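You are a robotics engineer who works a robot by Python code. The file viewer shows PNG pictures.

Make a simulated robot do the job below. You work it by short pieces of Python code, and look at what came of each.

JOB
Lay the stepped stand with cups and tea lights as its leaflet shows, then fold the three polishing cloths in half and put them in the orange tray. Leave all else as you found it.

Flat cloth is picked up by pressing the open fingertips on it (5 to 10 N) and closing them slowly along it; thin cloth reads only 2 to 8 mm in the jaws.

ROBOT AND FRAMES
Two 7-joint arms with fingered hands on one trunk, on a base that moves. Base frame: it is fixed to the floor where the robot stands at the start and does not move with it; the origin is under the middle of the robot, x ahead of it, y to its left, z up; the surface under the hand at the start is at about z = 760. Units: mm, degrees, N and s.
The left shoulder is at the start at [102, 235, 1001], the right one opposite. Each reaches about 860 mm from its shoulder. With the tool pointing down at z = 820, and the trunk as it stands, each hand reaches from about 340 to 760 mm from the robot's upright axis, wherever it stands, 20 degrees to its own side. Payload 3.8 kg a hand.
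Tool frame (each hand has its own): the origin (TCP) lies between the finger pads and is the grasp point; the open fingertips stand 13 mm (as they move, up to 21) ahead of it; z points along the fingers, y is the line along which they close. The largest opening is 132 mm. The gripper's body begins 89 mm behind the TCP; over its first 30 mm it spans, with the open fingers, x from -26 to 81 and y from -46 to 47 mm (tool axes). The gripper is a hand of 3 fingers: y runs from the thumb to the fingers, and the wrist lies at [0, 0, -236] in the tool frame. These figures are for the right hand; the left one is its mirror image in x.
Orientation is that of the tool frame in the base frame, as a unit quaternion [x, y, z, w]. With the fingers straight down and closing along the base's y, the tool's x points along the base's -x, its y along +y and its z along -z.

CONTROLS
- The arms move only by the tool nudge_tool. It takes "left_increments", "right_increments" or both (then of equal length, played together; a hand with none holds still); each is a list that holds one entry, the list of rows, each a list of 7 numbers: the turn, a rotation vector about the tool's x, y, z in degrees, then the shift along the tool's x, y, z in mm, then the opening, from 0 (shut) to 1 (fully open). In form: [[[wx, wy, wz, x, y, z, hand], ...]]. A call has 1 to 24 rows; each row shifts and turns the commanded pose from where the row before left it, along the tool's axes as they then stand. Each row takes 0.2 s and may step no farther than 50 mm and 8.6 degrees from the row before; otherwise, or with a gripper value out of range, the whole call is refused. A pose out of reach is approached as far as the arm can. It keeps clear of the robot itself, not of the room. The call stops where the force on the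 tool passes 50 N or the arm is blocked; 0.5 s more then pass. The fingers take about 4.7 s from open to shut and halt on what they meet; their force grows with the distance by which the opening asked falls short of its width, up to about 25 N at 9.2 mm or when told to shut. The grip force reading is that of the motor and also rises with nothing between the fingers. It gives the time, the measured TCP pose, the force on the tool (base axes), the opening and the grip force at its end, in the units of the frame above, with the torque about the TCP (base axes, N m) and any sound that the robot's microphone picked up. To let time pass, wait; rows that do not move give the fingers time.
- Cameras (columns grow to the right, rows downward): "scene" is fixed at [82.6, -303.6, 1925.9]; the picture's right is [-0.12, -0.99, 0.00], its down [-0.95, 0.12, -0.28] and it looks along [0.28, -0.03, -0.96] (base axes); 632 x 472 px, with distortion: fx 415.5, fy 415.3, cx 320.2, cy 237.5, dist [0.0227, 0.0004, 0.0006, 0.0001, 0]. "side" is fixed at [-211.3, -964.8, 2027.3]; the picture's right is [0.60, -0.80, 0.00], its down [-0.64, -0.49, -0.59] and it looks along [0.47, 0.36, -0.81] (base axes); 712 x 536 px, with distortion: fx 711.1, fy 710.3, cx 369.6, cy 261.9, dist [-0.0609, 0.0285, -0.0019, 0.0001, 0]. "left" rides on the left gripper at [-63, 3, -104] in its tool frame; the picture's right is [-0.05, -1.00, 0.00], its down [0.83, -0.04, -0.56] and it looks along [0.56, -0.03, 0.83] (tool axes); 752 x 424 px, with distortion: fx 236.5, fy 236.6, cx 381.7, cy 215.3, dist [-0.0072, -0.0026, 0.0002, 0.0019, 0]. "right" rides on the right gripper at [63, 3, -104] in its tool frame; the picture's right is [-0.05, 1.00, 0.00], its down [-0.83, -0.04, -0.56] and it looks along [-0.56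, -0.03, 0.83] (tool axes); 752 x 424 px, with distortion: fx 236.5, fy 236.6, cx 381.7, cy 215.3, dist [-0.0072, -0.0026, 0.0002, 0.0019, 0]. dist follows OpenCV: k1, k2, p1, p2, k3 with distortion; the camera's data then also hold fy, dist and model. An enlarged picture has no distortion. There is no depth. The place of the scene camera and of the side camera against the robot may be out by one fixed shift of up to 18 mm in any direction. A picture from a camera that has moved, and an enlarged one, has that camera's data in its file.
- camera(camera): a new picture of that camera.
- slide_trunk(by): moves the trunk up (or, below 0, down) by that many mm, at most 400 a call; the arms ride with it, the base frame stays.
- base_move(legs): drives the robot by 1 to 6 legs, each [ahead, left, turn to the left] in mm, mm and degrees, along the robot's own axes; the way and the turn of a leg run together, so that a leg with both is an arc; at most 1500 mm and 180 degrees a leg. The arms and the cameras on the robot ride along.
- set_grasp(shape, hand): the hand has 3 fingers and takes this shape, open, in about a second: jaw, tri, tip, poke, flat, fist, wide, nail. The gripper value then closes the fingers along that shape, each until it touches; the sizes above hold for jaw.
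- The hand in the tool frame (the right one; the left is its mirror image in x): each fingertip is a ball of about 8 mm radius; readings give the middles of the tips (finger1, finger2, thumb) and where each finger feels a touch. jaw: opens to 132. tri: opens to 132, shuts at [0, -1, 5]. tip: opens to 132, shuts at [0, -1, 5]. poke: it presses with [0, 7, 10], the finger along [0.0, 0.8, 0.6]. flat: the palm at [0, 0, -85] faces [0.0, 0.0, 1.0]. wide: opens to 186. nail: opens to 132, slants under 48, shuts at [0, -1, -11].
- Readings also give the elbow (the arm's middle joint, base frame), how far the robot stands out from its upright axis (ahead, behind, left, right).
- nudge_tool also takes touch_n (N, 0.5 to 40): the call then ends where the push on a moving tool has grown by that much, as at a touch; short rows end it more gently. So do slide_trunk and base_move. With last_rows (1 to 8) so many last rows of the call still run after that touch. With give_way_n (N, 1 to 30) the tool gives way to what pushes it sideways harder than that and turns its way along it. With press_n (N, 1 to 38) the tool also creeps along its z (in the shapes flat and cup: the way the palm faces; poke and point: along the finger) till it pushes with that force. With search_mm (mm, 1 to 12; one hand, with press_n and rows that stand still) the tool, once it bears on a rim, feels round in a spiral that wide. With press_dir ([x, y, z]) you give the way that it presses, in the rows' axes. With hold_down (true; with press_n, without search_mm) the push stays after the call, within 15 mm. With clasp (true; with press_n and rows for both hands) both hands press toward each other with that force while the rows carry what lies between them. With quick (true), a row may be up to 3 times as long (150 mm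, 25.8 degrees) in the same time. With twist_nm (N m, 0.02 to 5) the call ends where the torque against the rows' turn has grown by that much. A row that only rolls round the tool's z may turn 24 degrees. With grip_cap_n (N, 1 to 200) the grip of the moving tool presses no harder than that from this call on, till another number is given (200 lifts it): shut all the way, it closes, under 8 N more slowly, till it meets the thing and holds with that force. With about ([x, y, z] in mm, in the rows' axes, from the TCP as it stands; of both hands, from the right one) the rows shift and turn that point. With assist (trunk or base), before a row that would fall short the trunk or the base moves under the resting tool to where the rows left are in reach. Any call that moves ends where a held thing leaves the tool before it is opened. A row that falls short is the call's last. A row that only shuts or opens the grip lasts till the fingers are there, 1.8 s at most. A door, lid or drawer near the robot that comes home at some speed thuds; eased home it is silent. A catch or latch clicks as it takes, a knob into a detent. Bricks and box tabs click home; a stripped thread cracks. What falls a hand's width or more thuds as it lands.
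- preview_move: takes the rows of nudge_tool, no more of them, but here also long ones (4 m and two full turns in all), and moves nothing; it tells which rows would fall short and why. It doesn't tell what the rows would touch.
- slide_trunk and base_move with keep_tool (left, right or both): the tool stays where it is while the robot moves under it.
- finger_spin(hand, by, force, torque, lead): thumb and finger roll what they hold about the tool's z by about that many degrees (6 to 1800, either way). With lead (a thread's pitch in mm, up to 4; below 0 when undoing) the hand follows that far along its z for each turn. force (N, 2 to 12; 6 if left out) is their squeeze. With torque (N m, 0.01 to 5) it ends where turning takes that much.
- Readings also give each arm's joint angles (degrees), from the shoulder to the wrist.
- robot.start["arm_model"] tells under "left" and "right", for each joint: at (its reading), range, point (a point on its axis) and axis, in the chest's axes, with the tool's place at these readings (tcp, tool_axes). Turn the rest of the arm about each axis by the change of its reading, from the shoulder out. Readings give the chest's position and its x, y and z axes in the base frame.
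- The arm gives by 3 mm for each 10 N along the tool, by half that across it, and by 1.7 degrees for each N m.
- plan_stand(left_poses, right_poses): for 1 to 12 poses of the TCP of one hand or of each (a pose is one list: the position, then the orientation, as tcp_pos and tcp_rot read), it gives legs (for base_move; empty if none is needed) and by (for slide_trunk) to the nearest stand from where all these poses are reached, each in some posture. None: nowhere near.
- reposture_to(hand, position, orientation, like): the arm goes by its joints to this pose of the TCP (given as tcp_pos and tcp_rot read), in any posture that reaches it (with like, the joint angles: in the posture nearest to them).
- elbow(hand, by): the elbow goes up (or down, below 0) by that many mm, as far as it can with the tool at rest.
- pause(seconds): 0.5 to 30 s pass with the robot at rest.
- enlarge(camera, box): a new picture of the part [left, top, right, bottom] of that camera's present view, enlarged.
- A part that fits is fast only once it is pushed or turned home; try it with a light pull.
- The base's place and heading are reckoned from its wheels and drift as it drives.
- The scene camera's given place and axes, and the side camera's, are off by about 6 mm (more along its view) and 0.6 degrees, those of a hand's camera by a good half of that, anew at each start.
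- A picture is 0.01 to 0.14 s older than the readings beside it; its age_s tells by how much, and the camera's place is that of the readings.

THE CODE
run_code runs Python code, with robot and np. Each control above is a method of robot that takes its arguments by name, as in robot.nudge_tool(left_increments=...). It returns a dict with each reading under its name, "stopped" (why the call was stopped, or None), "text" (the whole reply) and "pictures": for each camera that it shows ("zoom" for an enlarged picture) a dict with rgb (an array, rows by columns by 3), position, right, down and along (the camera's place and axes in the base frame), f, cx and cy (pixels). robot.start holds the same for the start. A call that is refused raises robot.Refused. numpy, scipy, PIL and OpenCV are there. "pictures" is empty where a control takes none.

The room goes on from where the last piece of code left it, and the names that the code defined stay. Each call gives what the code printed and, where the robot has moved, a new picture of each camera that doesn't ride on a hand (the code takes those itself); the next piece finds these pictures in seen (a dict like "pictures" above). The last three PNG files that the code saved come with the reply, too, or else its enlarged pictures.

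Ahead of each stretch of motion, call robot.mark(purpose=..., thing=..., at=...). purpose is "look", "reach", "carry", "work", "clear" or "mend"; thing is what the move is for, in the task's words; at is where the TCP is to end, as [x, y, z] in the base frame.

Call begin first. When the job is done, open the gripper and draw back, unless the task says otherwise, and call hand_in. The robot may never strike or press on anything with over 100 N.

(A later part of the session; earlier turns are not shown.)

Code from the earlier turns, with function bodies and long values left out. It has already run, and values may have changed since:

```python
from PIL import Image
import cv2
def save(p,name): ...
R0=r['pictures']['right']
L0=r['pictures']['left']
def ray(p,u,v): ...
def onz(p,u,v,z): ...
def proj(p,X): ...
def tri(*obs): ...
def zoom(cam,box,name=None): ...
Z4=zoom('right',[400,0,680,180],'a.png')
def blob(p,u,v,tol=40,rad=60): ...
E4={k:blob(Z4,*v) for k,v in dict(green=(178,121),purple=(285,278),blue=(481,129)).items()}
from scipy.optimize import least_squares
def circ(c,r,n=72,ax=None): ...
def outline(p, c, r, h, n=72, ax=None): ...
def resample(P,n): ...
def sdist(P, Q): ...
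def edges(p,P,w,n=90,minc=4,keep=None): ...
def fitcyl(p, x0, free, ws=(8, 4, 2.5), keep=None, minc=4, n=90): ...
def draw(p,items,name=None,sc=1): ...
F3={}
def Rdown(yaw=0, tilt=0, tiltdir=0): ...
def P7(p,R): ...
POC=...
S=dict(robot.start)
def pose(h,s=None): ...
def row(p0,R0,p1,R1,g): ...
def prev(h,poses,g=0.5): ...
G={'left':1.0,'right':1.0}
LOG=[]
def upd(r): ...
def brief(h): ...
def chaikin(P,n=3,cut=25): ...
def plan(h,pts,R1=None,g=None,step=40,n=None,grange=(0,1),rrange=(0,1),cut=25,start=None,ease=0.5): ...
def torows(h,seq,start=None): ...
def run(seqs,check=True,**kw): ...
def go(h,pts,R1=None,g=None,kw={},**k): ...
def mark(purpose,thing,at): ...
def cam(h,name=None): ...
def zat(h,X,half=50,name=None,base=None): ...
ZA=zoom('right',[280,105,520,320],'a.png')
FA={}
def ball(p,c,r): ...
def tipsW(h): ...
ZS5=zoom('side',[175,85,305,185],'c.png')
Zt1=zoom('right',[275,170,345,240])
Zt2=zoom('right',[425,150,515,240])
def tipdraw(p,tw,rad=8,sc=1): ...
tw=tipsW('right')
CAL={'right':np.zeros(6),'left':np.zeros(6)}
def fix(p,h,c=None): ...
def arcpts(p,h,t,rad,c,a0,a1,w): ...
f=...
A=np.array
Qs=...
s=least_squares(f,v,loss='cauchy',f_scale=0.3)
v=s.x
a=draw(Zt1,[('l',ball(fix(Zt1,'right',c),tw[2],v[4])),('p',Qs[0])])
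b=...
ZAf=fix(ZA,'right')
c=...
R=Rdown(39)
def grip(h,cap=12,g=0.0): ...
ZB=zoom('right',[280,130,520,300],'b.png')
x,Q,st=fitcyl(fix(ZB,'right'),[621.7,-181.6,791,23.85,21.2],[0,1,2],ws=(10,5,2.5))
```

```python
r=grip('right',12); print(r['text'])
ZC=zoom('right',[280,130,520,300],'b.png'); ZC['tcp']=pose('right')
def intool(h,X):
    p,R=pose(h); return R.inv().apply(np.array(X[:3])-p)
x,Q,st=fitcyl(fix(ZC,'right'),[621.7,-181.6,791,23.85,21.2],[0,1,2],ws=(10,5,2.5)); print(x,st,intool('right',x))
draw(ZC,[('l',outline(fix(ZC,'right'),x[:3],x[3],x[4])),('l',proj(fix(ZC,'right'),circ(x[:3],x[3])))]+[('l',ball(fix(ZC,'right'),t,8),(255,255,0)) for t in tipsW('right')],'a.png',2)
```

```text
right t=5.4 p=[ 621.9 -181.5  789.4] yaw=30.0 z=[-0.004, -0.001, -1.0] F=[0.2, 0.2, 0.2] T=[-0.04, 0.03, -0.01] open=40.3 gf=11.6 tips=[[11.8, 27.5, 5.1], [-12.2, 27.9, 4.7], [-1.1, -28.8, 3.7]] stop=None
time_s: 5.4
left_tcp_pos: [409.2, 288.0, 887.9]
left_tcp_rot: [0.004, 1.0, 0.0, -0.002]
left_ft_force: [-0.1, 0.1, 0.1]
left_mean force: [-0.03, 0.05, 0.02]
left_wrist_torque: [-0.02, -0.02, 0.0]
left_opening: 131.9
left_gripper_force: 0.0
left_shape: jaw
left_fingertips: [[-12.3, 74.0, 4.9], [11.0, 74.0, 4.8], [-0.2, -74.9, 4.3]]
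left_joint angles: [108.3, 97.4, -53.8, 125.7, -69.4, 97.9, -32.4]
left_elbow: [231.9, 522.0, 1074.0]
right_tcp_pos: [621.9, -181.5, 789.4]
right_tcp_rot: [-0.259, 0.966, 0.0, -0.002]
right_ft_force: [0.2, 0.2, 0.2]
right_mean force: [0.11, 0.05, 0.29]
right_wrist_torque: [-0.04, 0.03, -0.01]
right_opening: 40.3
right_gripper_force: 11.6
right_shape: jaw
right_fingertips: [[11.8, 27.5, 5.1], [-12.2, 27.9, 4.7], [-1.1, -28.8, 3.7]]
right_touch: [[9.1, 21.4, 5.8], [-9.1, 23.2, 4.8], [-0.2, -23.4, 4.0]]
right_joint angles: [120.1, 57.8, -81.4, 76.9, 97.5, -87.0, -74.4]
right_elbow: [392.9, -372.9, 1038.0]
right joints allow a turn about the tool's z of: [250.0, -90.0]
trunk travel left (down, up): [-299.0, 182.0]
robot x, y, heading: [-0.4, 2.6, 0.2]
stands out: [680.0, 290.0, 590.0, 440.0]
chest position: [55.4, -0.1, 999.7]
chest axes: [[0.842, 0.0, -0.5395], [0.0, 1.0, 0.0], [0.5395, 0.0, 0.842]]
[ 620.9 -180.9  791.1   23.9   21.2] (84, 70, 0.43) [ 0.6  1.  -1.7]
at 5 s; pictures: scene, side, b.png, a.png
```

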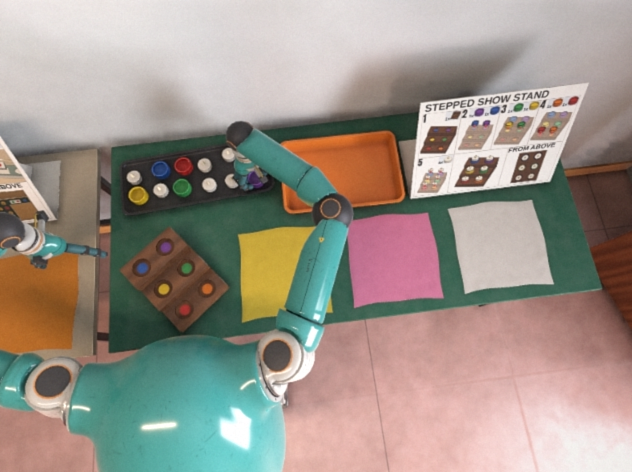

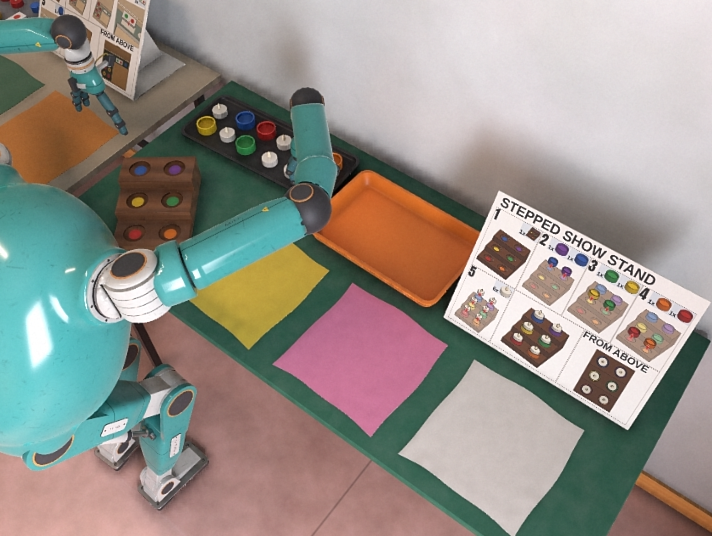

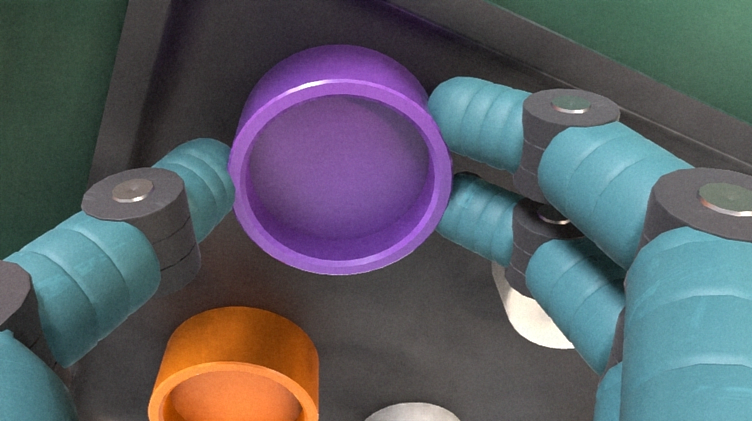

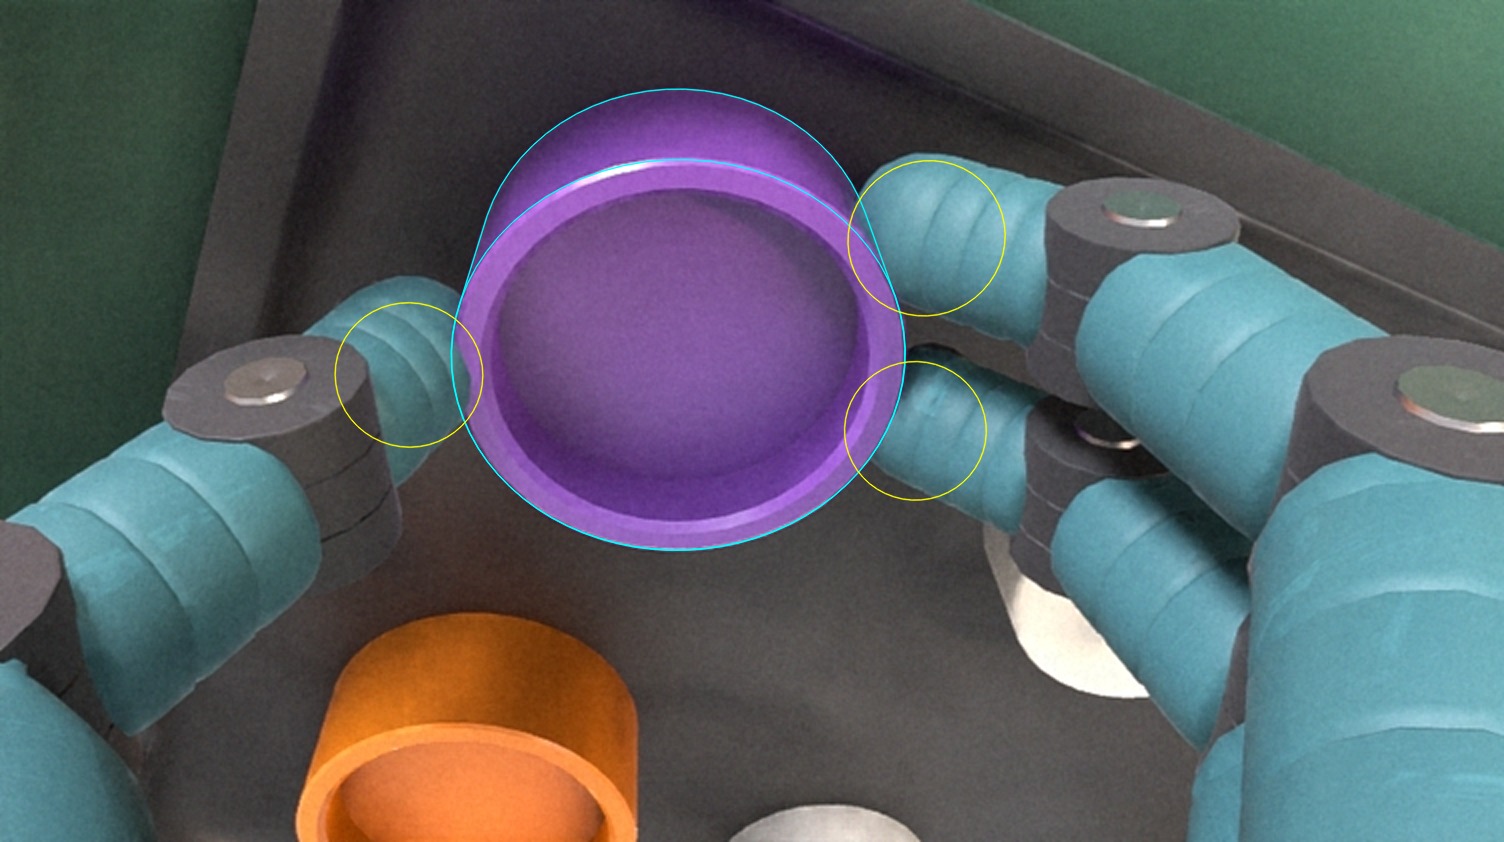

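```python
mark('carry','purple cup',[425,70,858])
r=go('right',[[621.9,-181.5,850],[560,-100,905],[440,70,905]],Rdown(39),step=40,rrange=(0.15,1))
C3=cam('right','a.png')
ZD=zoom('right',[250,40,570,260],'b.png'); ZD['tcp']=pose('right')
print(r['text'])
```

```text
right t=8.4 p=[440.3  71.1 903.9] yaw=38.7 z=[0.001, 0.003, -1.0] F=[-0.2, -0.2, -0.2] T=[0.03, -0.03, 0.0] open=40.3 gf=12.3 tips=[[11.8, 27.5, 5.1], [-12.2, 27.9, 4.7], [-1.1, -28.8, 3.7]] stop=None
time_s: 8.4
left_tcp_pos: [409.3, 287.8, 887.9]
left_tcp_rot: [0.004, 1.0, 0.0, -0.003]
left_ft_force: [-0.1, 0.2, 0.2]
left_wrist_torque: [-0.02, -0.03, -0.01]
left_opening: 131.9
left_gripper_force: 0.0
left_shape: jaw
left_fingertips: [[-12.3, 74.0, 4.9], [11.0, 74.0, 4.8], [-0.2, -74.9, 4.3]]
left_joint angles: [108.1, 97.4, -53.9, 125.7, -69.6, 97.7, -32.5]
left_elbow: [231.1, 522.9, 1075.1]
right_tcp_pos: [440.3, 71.1, 903.9]
right_tcp_rot: [-0.331, 0.943, 0.001, 0.001]
right_ft_force: [-0.2, -0.2, -0.2]
right_wrist_torque: [0.03, -0.03, 0.0]
right_opening: 40.3
right_gripper_force: 12.3
right_shape: jaw
right_fingertips: [[11.8, 27.5, 5.1], [-12.2, 27.9, 4.7], [-1.1, -28.8, 3.7]]
right_touch: [[8.9, 22.2, 4.8], [-8.8, 22.6, 4.6], [-0.1, -23.1, 4.5]]
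right_joint angles: [138.9, 34.5, -76.1, 92.6, 108.5, -92.8, -39.3]
right_elbow: [407.9, -225.9, 1114.8]
right joints allow a turn about the tool's z of: [230.0, -130.0]
trunk travel left (down, up): [-299.0, 182.0]
robot x, y, heading: [-0.4, 2.6, 0.2]
stands out: [500.0, 290.0, 590.0, 300.0]
chest position: [55.3, -0.2, 1000.9]
chest axes: [[0.8428, 0.0, -0.5383], [0.0, 1.0, 0.0001], [0.5383, -0.0001, 0.8428]]
at 8 s; pictures: scene, side, a.png, b.png
```

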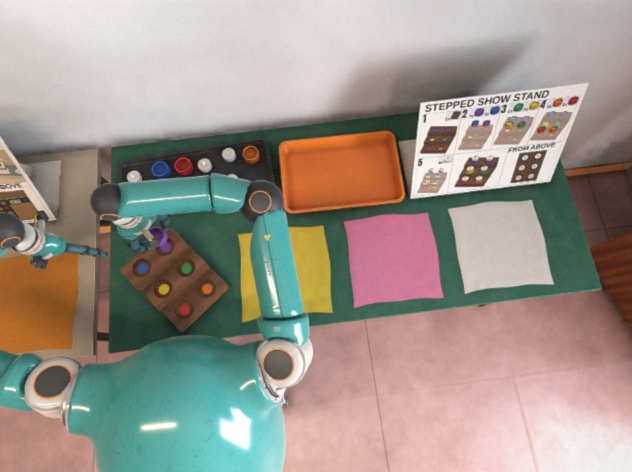

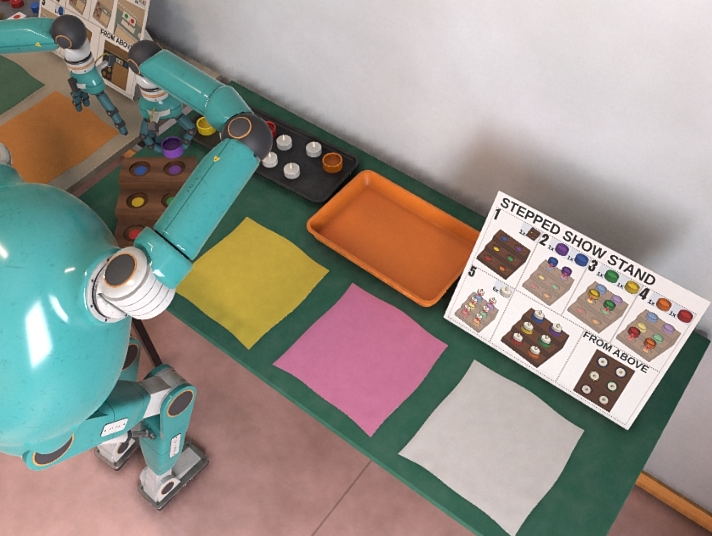

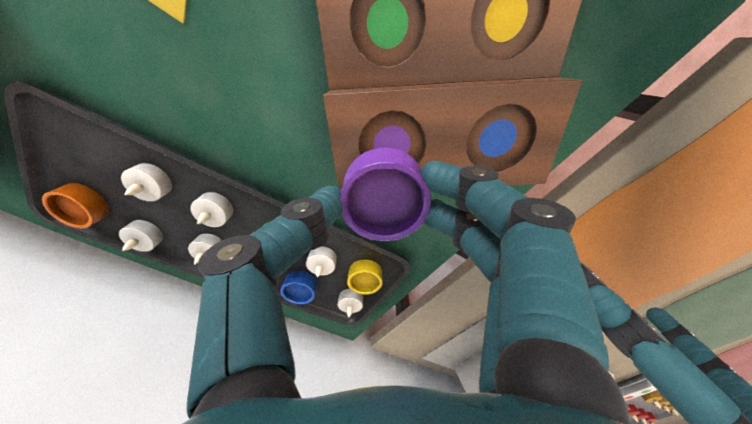

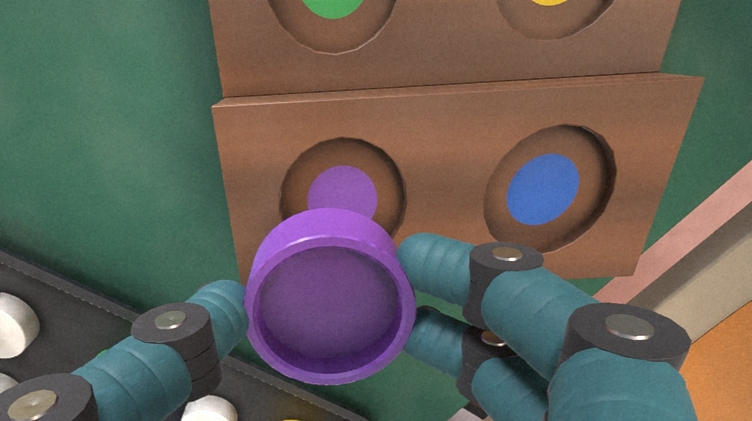

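```python
ZE=zoom('right',[330,0,570,175]); ZE['tcp']=pose('right')
ZF=zoom('right',[300,100,480,250]); ZF['tcp']=pose('right')
def outside(polys,m=3):
    return lambda q,a,b: all(sdist(P,q[None])[0]>m for P in polys)
def heldfit(h,z,x0,ws=(10,5,2.5),keep=None):
    zf=fix(z,h); x,Q,st=fitcyl(zf,x0,[0,1,2],ws=ws,keep=keep,n=120); return x,Q,st
p,R=pose('right')
x,Q,st=heldfit('right',ZF,[*(p+R.apply([0.6,1,-1.7])),23.85,21.2]); cup=x; print('cup',x,st,np.round(intool('right',x),2).tolist())
zf=fix(ZF,'right')
xi,Qi,st=fitcyl(zf,[*x[:3]-[0,0,0.6],19.9,0],[0,1,2],ws=(5,2.5),minc=2); print('bore',xi,st)
its=[('l',outline(zf,x[:3],x[3],x[4])),('l',proj(zf,circ(x[:3],x[3]))),('p',Q),('l',proj(zf,circ(xi[:3],xi[3])))]
kp=outside([outline(zf,x[:3],x[3],x[4])])
xr,Qr,st=fitcyl(zf,[425,70,841,24.6,0],[0,1,2],ws=(14,7,3),keep=kp,minc=2); print('purple rim',xr,st)
xd,Qd,st=fitcyl(zf,[*xr[:2],xr[2]-5.5,13.85,0],[0,1,2],ws=(7,3),keep=kp,minc=2); print('purple dot',xd,st)
its+=[('l',proj(zf,circ(xr[:3],xr[3]))),('l',proj(zf,circ(xd[:3],xd[3]))),('p',Qr),('p',Qd)]
draw(ZF,its,'a.png',2)
zf=fix(ZE,'right'); its=[]
for nm in('blue','green','yellow'):
    X=np.array(POC[nm],float)+[0,-2,4.5]
    xd,Qd,st=fitcyl(zf,[*X,13.85,0],[0,1,2],ws=(12,7,3),minc=3); print(nm,'dot',xd,st)
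    xr,Qr,st=fitcyl(zf,[*xd[:2],xd[2]+5.5,24.6,0],[0,1,2],ws=(5,3),minc=2); print(nm,'rim',xr,st)
    its+=[('l',proj(zf,circ(xr[:3],xr[3]))),('l',proj(zf,circ(xd[:3],xd[3]))),('p',Qr),('p',Qd)]
    if nm in E4: print('stereo',tri((zf,*proj(zf,xd[:3])[0]),(fix(Z4,'right'),*E4[nm][0])))
draw(ZE,its,'b.png',2)
```

```text
cup [439.4  71.9 906.   23.9  21.2] (112, 93, 0.3) [0.18, 1.17, -2.12]
bore [438.8  71.6 906.3  19.9   0. ] (57, 52, 0.18)
purple rim [427.7  71.1 839.7  24.6   0. ] (57, 51, 0.45)
purple dot [427.9  71.4 833.5  13.8   0. ] (56, 56, 0.16)
blue dot [378.7 133.2 832.6  13.8   0. ] (90, 90, 0.02)
blue rim [378.4 133.1 837.8  24.6   0. ] (86, 80, 0.32)
stereo (array([377. , 142.1, 817.9]), [1.0, 1.0])
green dot [370.3  25.1 808.1  13.8   0. ] (75, 75, 0.03)
green rim [370.1  24.8 814.4  24.6   0. ] (58, 48, 0.43)
stereo (array([368.5,  25.2, 802.6]), [1.3, 1.3])
yellow dot [320.8  87.  806.8  13.8   0. ] (65, 65, 0.05)
yellow rim [321.1  86.4 813.4  24.6   0. ] (52, 49, 0.26)
at 8 s; pictures: a.png, b.png
```

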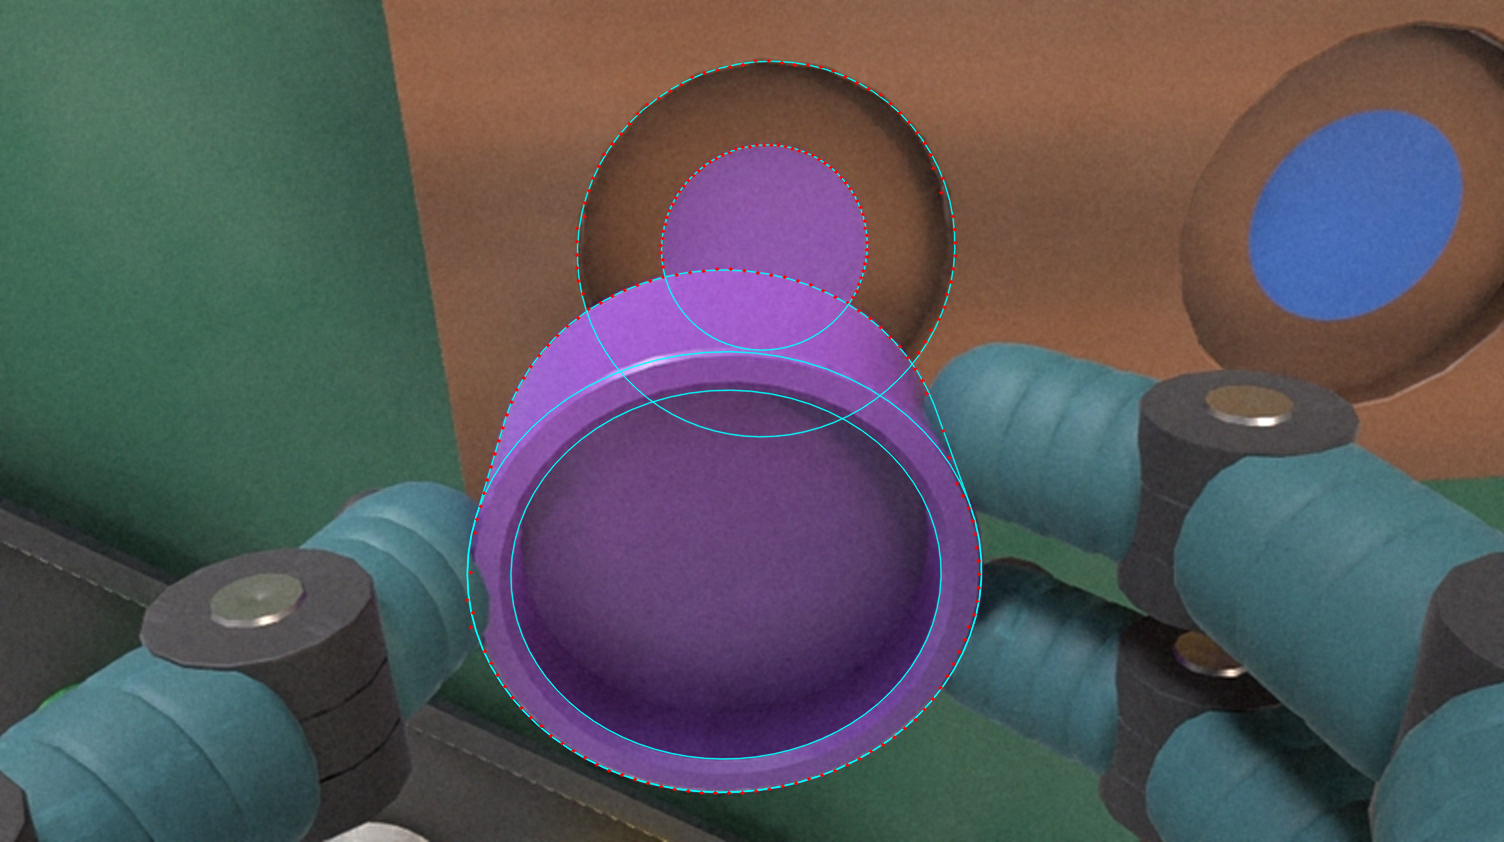

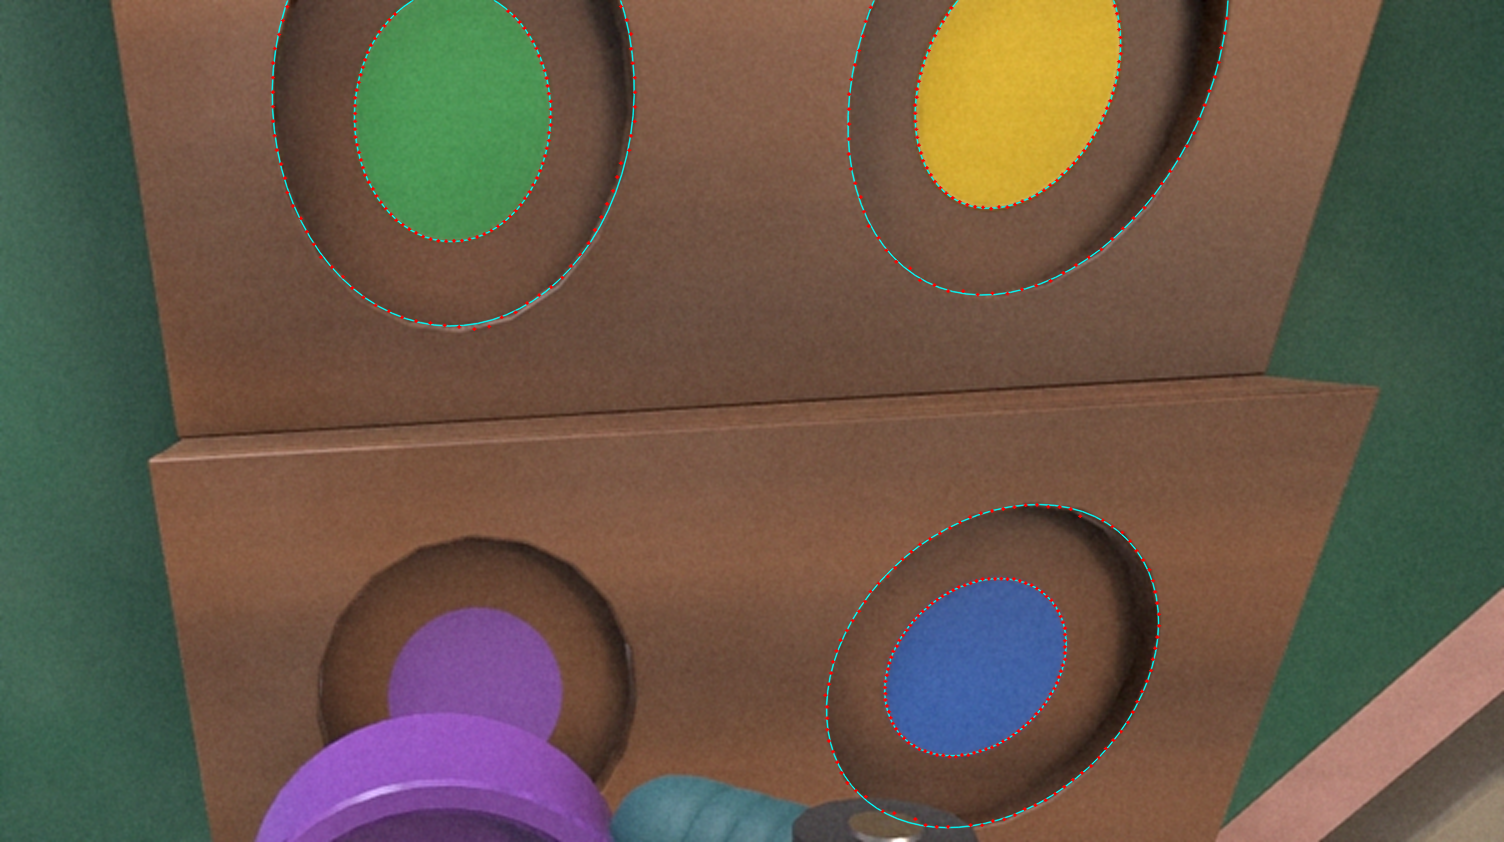

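```python
r=go('right',[[428.7,70.5,880],[428.7,70.5,862.5]],None,step=12,cut=8)
ZG=zoom('right',[300,0,620,250],'b.png'); ZG['tcp']=pose('right')
ZH=zoom('right',[300,100,480,250]); ZH['tcp']=pose('right')
p,R=pose('right')
x,Q,st=heldfit('right',ZH,[*(p+R.apply([0.2,1.2,-2.1])),23.85,21.2],ws=(4,2.5)); cup=x; print('cup',x,st,np.round(intool('right',x),2).tolist())
zf=fix(ZG,'right')
for nm,X in [('blue',(378.7,133.2,832.6)),('green',(370.3,25.1,808.1)),('yellow',(320.8,87,806.8))]:
    try:
        xd,Qd,st=fitcyl(zf,[*X,13.85,0],[0,1,2],ws=(6,3),minc=3); print(nm,'dot',xd,st)
    except Exception as e: print(nm,e)
zf=fix(ZH,'right')
draw(ZH,[('l',outline(zf,x[:3],x[3],x[4])),('l',proj(zf,circ([427.7,71.1,839.5],24.6)),(255,255,0))],'a.png',2)
```

```text
right t=9.8 p=[428.5  70.5 862.3] yaw=38.7 z=[0.001, 0.003, -1.0] F=[-0.1, 0.1, 0.0] T=[-0.03, -0.01, -0.01] open=40.3 gf=11.5 tips=[[11.8, 27.5, 5.1], [-12.2, 27.9, 4.7], [-1.1, -28.8, 3.7]] stop=None
cup [427.8  71.1 864.1  23.9  21.2] (113, 96, 0.35) [0.18, 0.91, -1.79]
blue dot [378.2 133.5 832.   13.8   0. ] (73, 62, 0.14)
green dot [369.9  25.3 807.8  13.8   0. ] (90, 90, 0.07)
yellow dot [320.5  87.2 806.6  13.8   0. ] (75, 75, 0.2)
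at 10 s; pictures: scene, side, b.png, a.png
```

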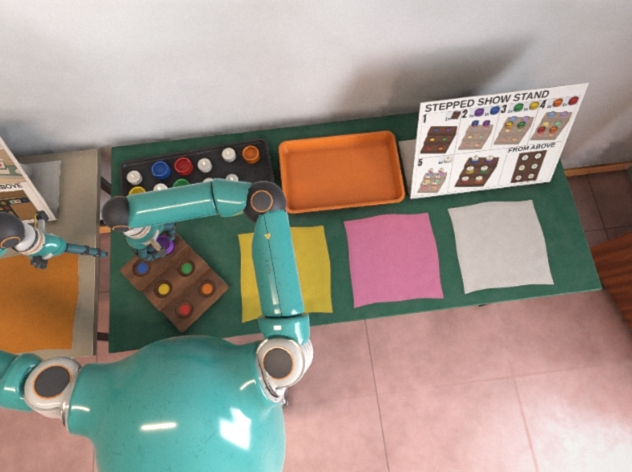

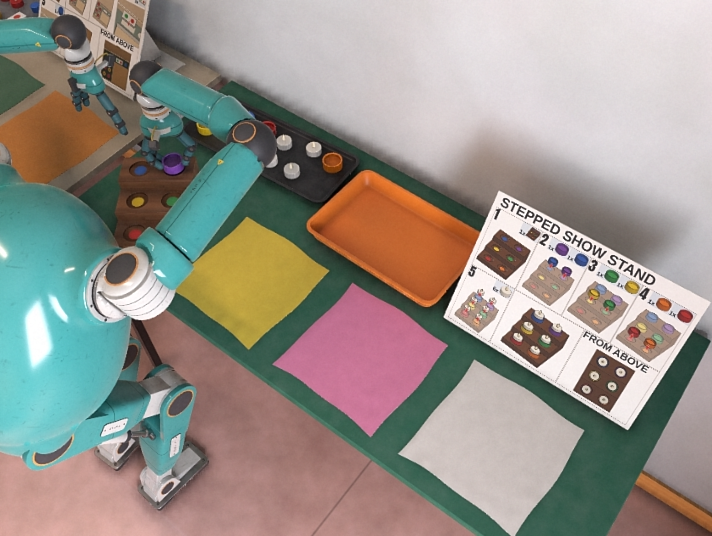

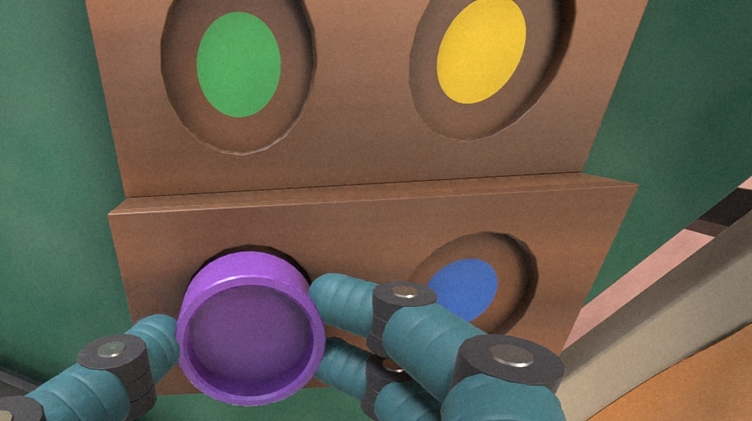

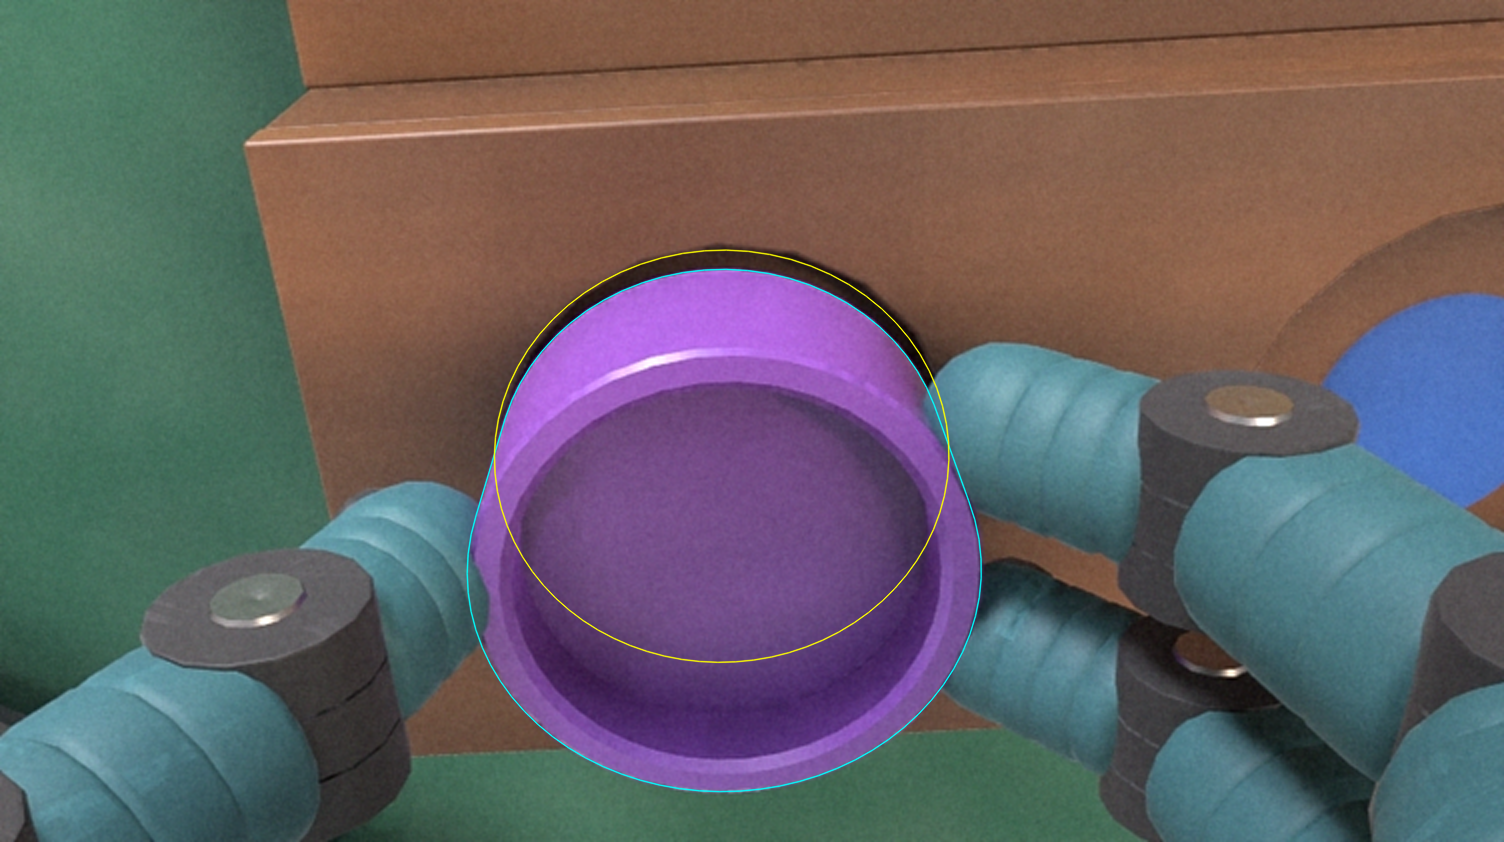

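```python
def lower(h,dxy,dz,touch=3.0,step=2.0,first=2.0):
    p,R=pose(h); g=G[h]
    seq=[(p+[dxy[0],dxy[1],-first],R,g)]
    n=int(np.ceil((dz-first)/step))
    for i in range(1,n+1): seq.append((p+[dxy[0],dxy[1],-first-(dz-first)*i/n],R,g))
    return run({h:seq},touch_n=touch)
r=lower('right',(-0.4,0.35),12,first=1.5)
ZH=zoom('right',[300,100,480,250],'a.png'); ZH['tcp']=pose('right')
print(r['text'][-900:])
```

```text
right t=11.5 p=[428.3  70.6 852. ] yaw=38.7 z=[0.001, 0.004, -1.0] F=[0.0, -0.2, 2.1] T=[0.02, 0.0, 0.0] open=40.3 gf=12.0 tips=[[11.8, 27.5, 5.1], [-12.2, 27.9, 4.7], [-1.1, -28.8, 3.7]] stop=None
, 4.8], [-0.2, -74.9, 4.3]]
left_joint angles: [108.0, 97.4, -54.0, 125.8, -69.7, 97.6, -32.5]
left_elbow: [231.1, 523.0, 1075.9]
right_tcp_pos: [428.3, 70.6, 852.0]
right_tcp_rot: [-0.331, 0.943, 0.002, 0.001]
right_ft_force: [0.0, -0.2, 2.1]
right_wrist_torque: [0.02, 0.0, 0.0]
right_opening: 40.3
right_gripper_force: 12.0
right_shape: jaw
right_fingertips: [[11.8, 27.5, 5.1], [-12.2, 27.9, 4.7], [-1.1, -28.8, 3.7]]
right_touch: [[9.0, 21.5, 5.2], [-8.5, 22.8, 4.9], [0.3, -23.1, 5.1]]
right_joint angles: [134.7, 34.2, -79.1, 98.1, 104.2, -87.6, -35.6]
right_elbow: [416.0, -229.0, 1091.9]
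right joints allow a turn about the tool's z of: [230.0, -130.0]
trunk travel left (down, up): [-299.0, 182.0]
robot x, y, heading: [-0.4, 2.6, 0.2]
stands out: [500.0, 290.0, 590.0, 310.0]
chest position: [55.0, -0.1, 1001.8]
chest axes: [[0.8433, 0.0, -0.5375], [0.0, 1.0, 0.0], [0.5375, 0.0, 0.8433]]
at 12 s; pictures: scene, side, a.png
```

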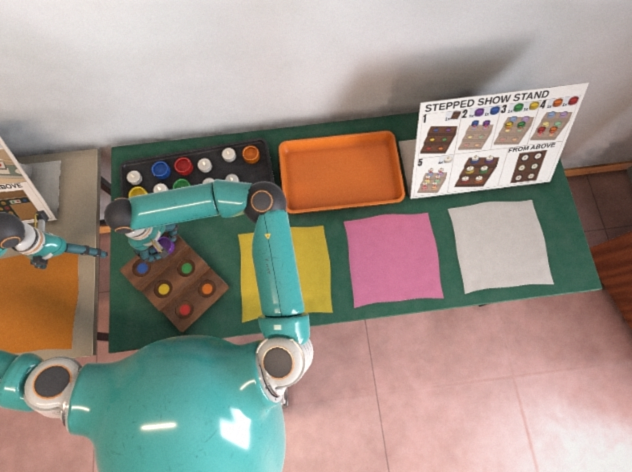

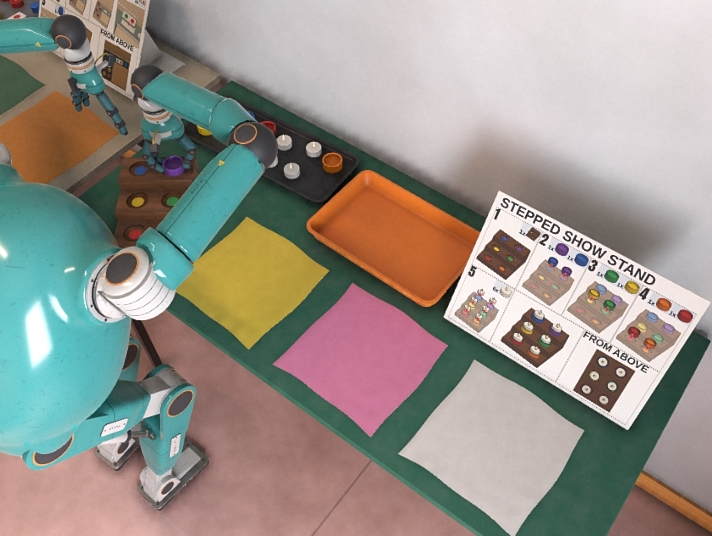

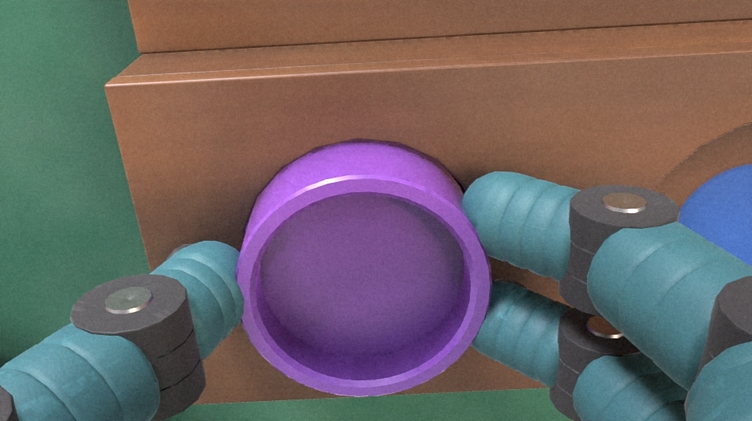

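```python
def setg(h,g,**kw):
    r=upd(robot.nudge_tool(**{h+'_increments':[[[0,0,0,0,0,0,g]]]},**kw)); G[h]=g; LOG.append(r['text']); print(brief(h)); return r
ZL0=zoom('left',[140,140,620,300]); ZL0['tcp']=pose('left'); TL0=S['left_fingertips']
mark('clear','purple cup',[520,-120,900])
setg('right',56/132)
p,R=pose('right')
go('right',[p+[0,0,48],[520,-120,900]],None,step=40,cut=14)
mark('reach','blue cup',[684,101,835])
go('left',[[660,118,885],[684,101,835]],Rdown(39),g=64/132,grange=(0,0.2),step=36)
CL1=cam('left','a.png')
ZI=zoom('left',[243,105,483,320],'b.png'); ZI['tcp']=pose('left')
zoom('side',[130,135,230,215],'c.png');
```

```text
right t=12.7 p=[428.4  70.5 850.9] yaw=38.7 z=[0.001, 0.004, -1.0] F=[0.0, -0.2, 0.3] T=[0.03, 0.0, -0.01] open=55.7 gf=0.1 tips=[[12.2, 36.5, 4.7], [-11.7, 35.8, 5.3], [0.3, -37.2, 4.0]] stop=None
right t=14.8 p=[ 519.7 -120.4  901.4] yaw=38.8 z=[-0.001, -0.003, -1.0] F=[-0.4, 0.1, 0.2] T=[-0.02, -0.08, 0.0] open=56.0 gf=0.1 tips=[[12.2, 36.5, 4.7], [-11.7, 35.8, 5.3], [0.3, -37.2, 4.0]] stop=None
left t=17.9 p=[684.8 100.6 835.6] yaw=39.0 z=[0.003, 0.003, -1.0] F=[-0.1, -0.1, 0.0] T=[0.02, -0.03, 0.0] open=63.0 gf=0.0 tips=[[-11.5, 39.3, 5.0], [11.0, 40.0, 4.8], [-0.3, -40.3, 3.5]] stop=None
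at 18 s; pictures: scene, side, a.png, b.png, c.png
```

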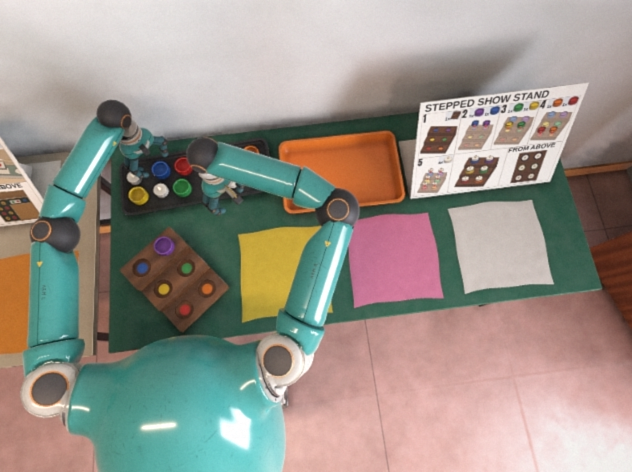

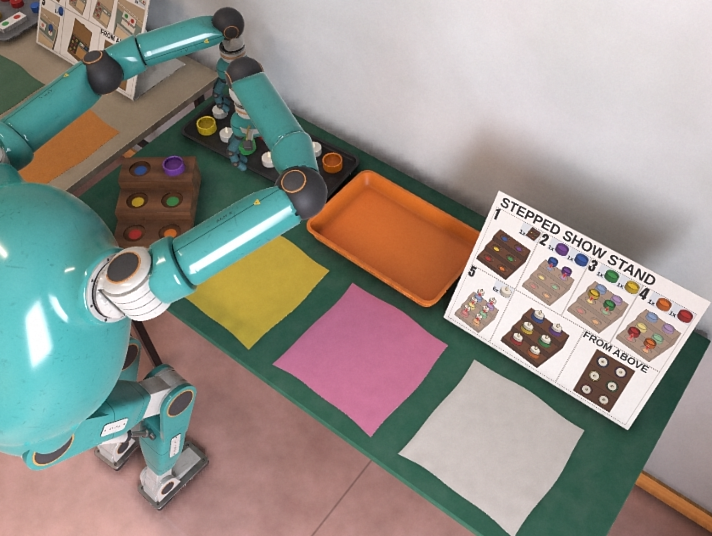

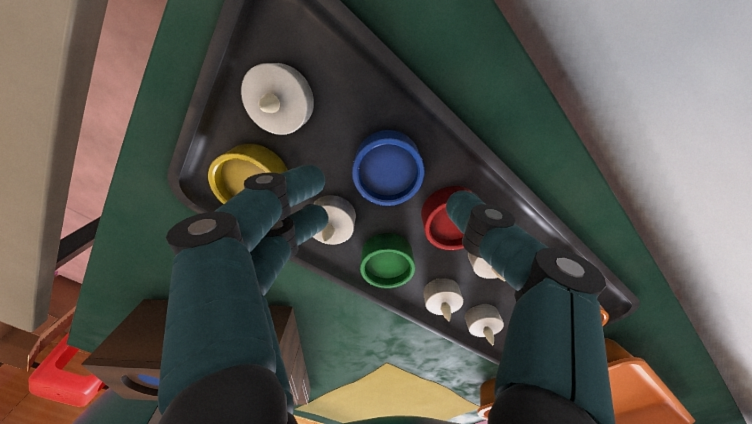

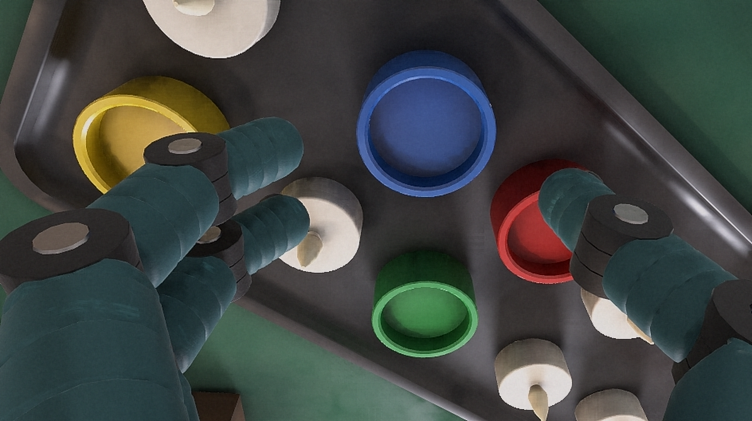

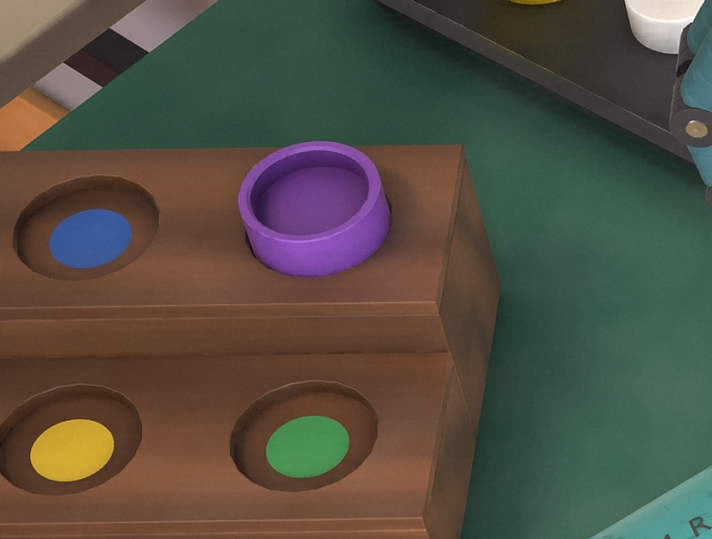

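```python
sc,sd=seen['scene'],seen['side']; SC0,SD0=robot.start['pictures']['scene'],robot.start['pictures']['side']
print('neighbour leaflet corner',tri((SC0,53,219),(SD0,134,98)), S['left_elbow'])
def pin(p,u,v,rx,ry):
    # centre of a pin head: fit an ellipse to its edge
    t=np.arange(48)*2*np.pi/48; P=np.stack([u+rx*np.cos(t),v+ry*np.sin(t)],1)
    for w in (max(2,ry*0.5),max(1.5,ry*0.25)):
        Q=edges(p,P,w,n=48,minc=2); e=cv2.fitEllipse(Q.astype(np.float32))
        a=np.radians(e[2]); P=np.array(e[0])+np.outer(e[1][0]/2*np.cos(t),[np.cos(a),np.sin(a)])+np.outer(e[1][1]/2*np.sin(t),[-np.sin(a),np.cos(a)])
    return np.array(e[0]),P
def toolcam(p,h,c):
    q=fix(p,h,c); pt,Rt=p['tcp']; q=dict(q)
    q['position']=Rt.inv().apply(q['position']-pt)
    for k in('right','down','along'): q[k]=Rt.inv().apply(q[k])
    return q
ZI2=zoom('left',[170,150,610,300]); ZI2['tcp']=pose('left')
# warp the right picture, mirrored, for comparing
Image.fromarray(np.vstack([cv2.resize(ZA['rgb'],None,fx=1.5,fy=1.5),cv2.resize(ZI['rgb'][:,::-1],None,fx=1.5,fy=1.5)])).save('a.png')
print(ZA['f'],ZA['cx'],ZA['cy'],ZI['f'],ZI['cx'],ZI['cy'])
a=cv2.resize(R0['rgb'][140:300,160:640],None,fx=3,fy=3,interpolation=cv2.INTER_CUBIC); b=cv2.resize(L0['rgb'][140:300,124:604][:,::-1],None,fx=3,fy=3,interpolation=cv2.INTER_CUBIC)
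Image.fromarray(np.vstack([a,b])).save('b.png')
```

```text
neighbour leaflet corner (array([571.3, 416.7, 771.2]), [7.0, 7.0]) [424.9, 245.0, 1034.1]
460.8 340.8 215.8 459.6 413.5 215.7
at 18 s; pictures: a.png, b.png
```

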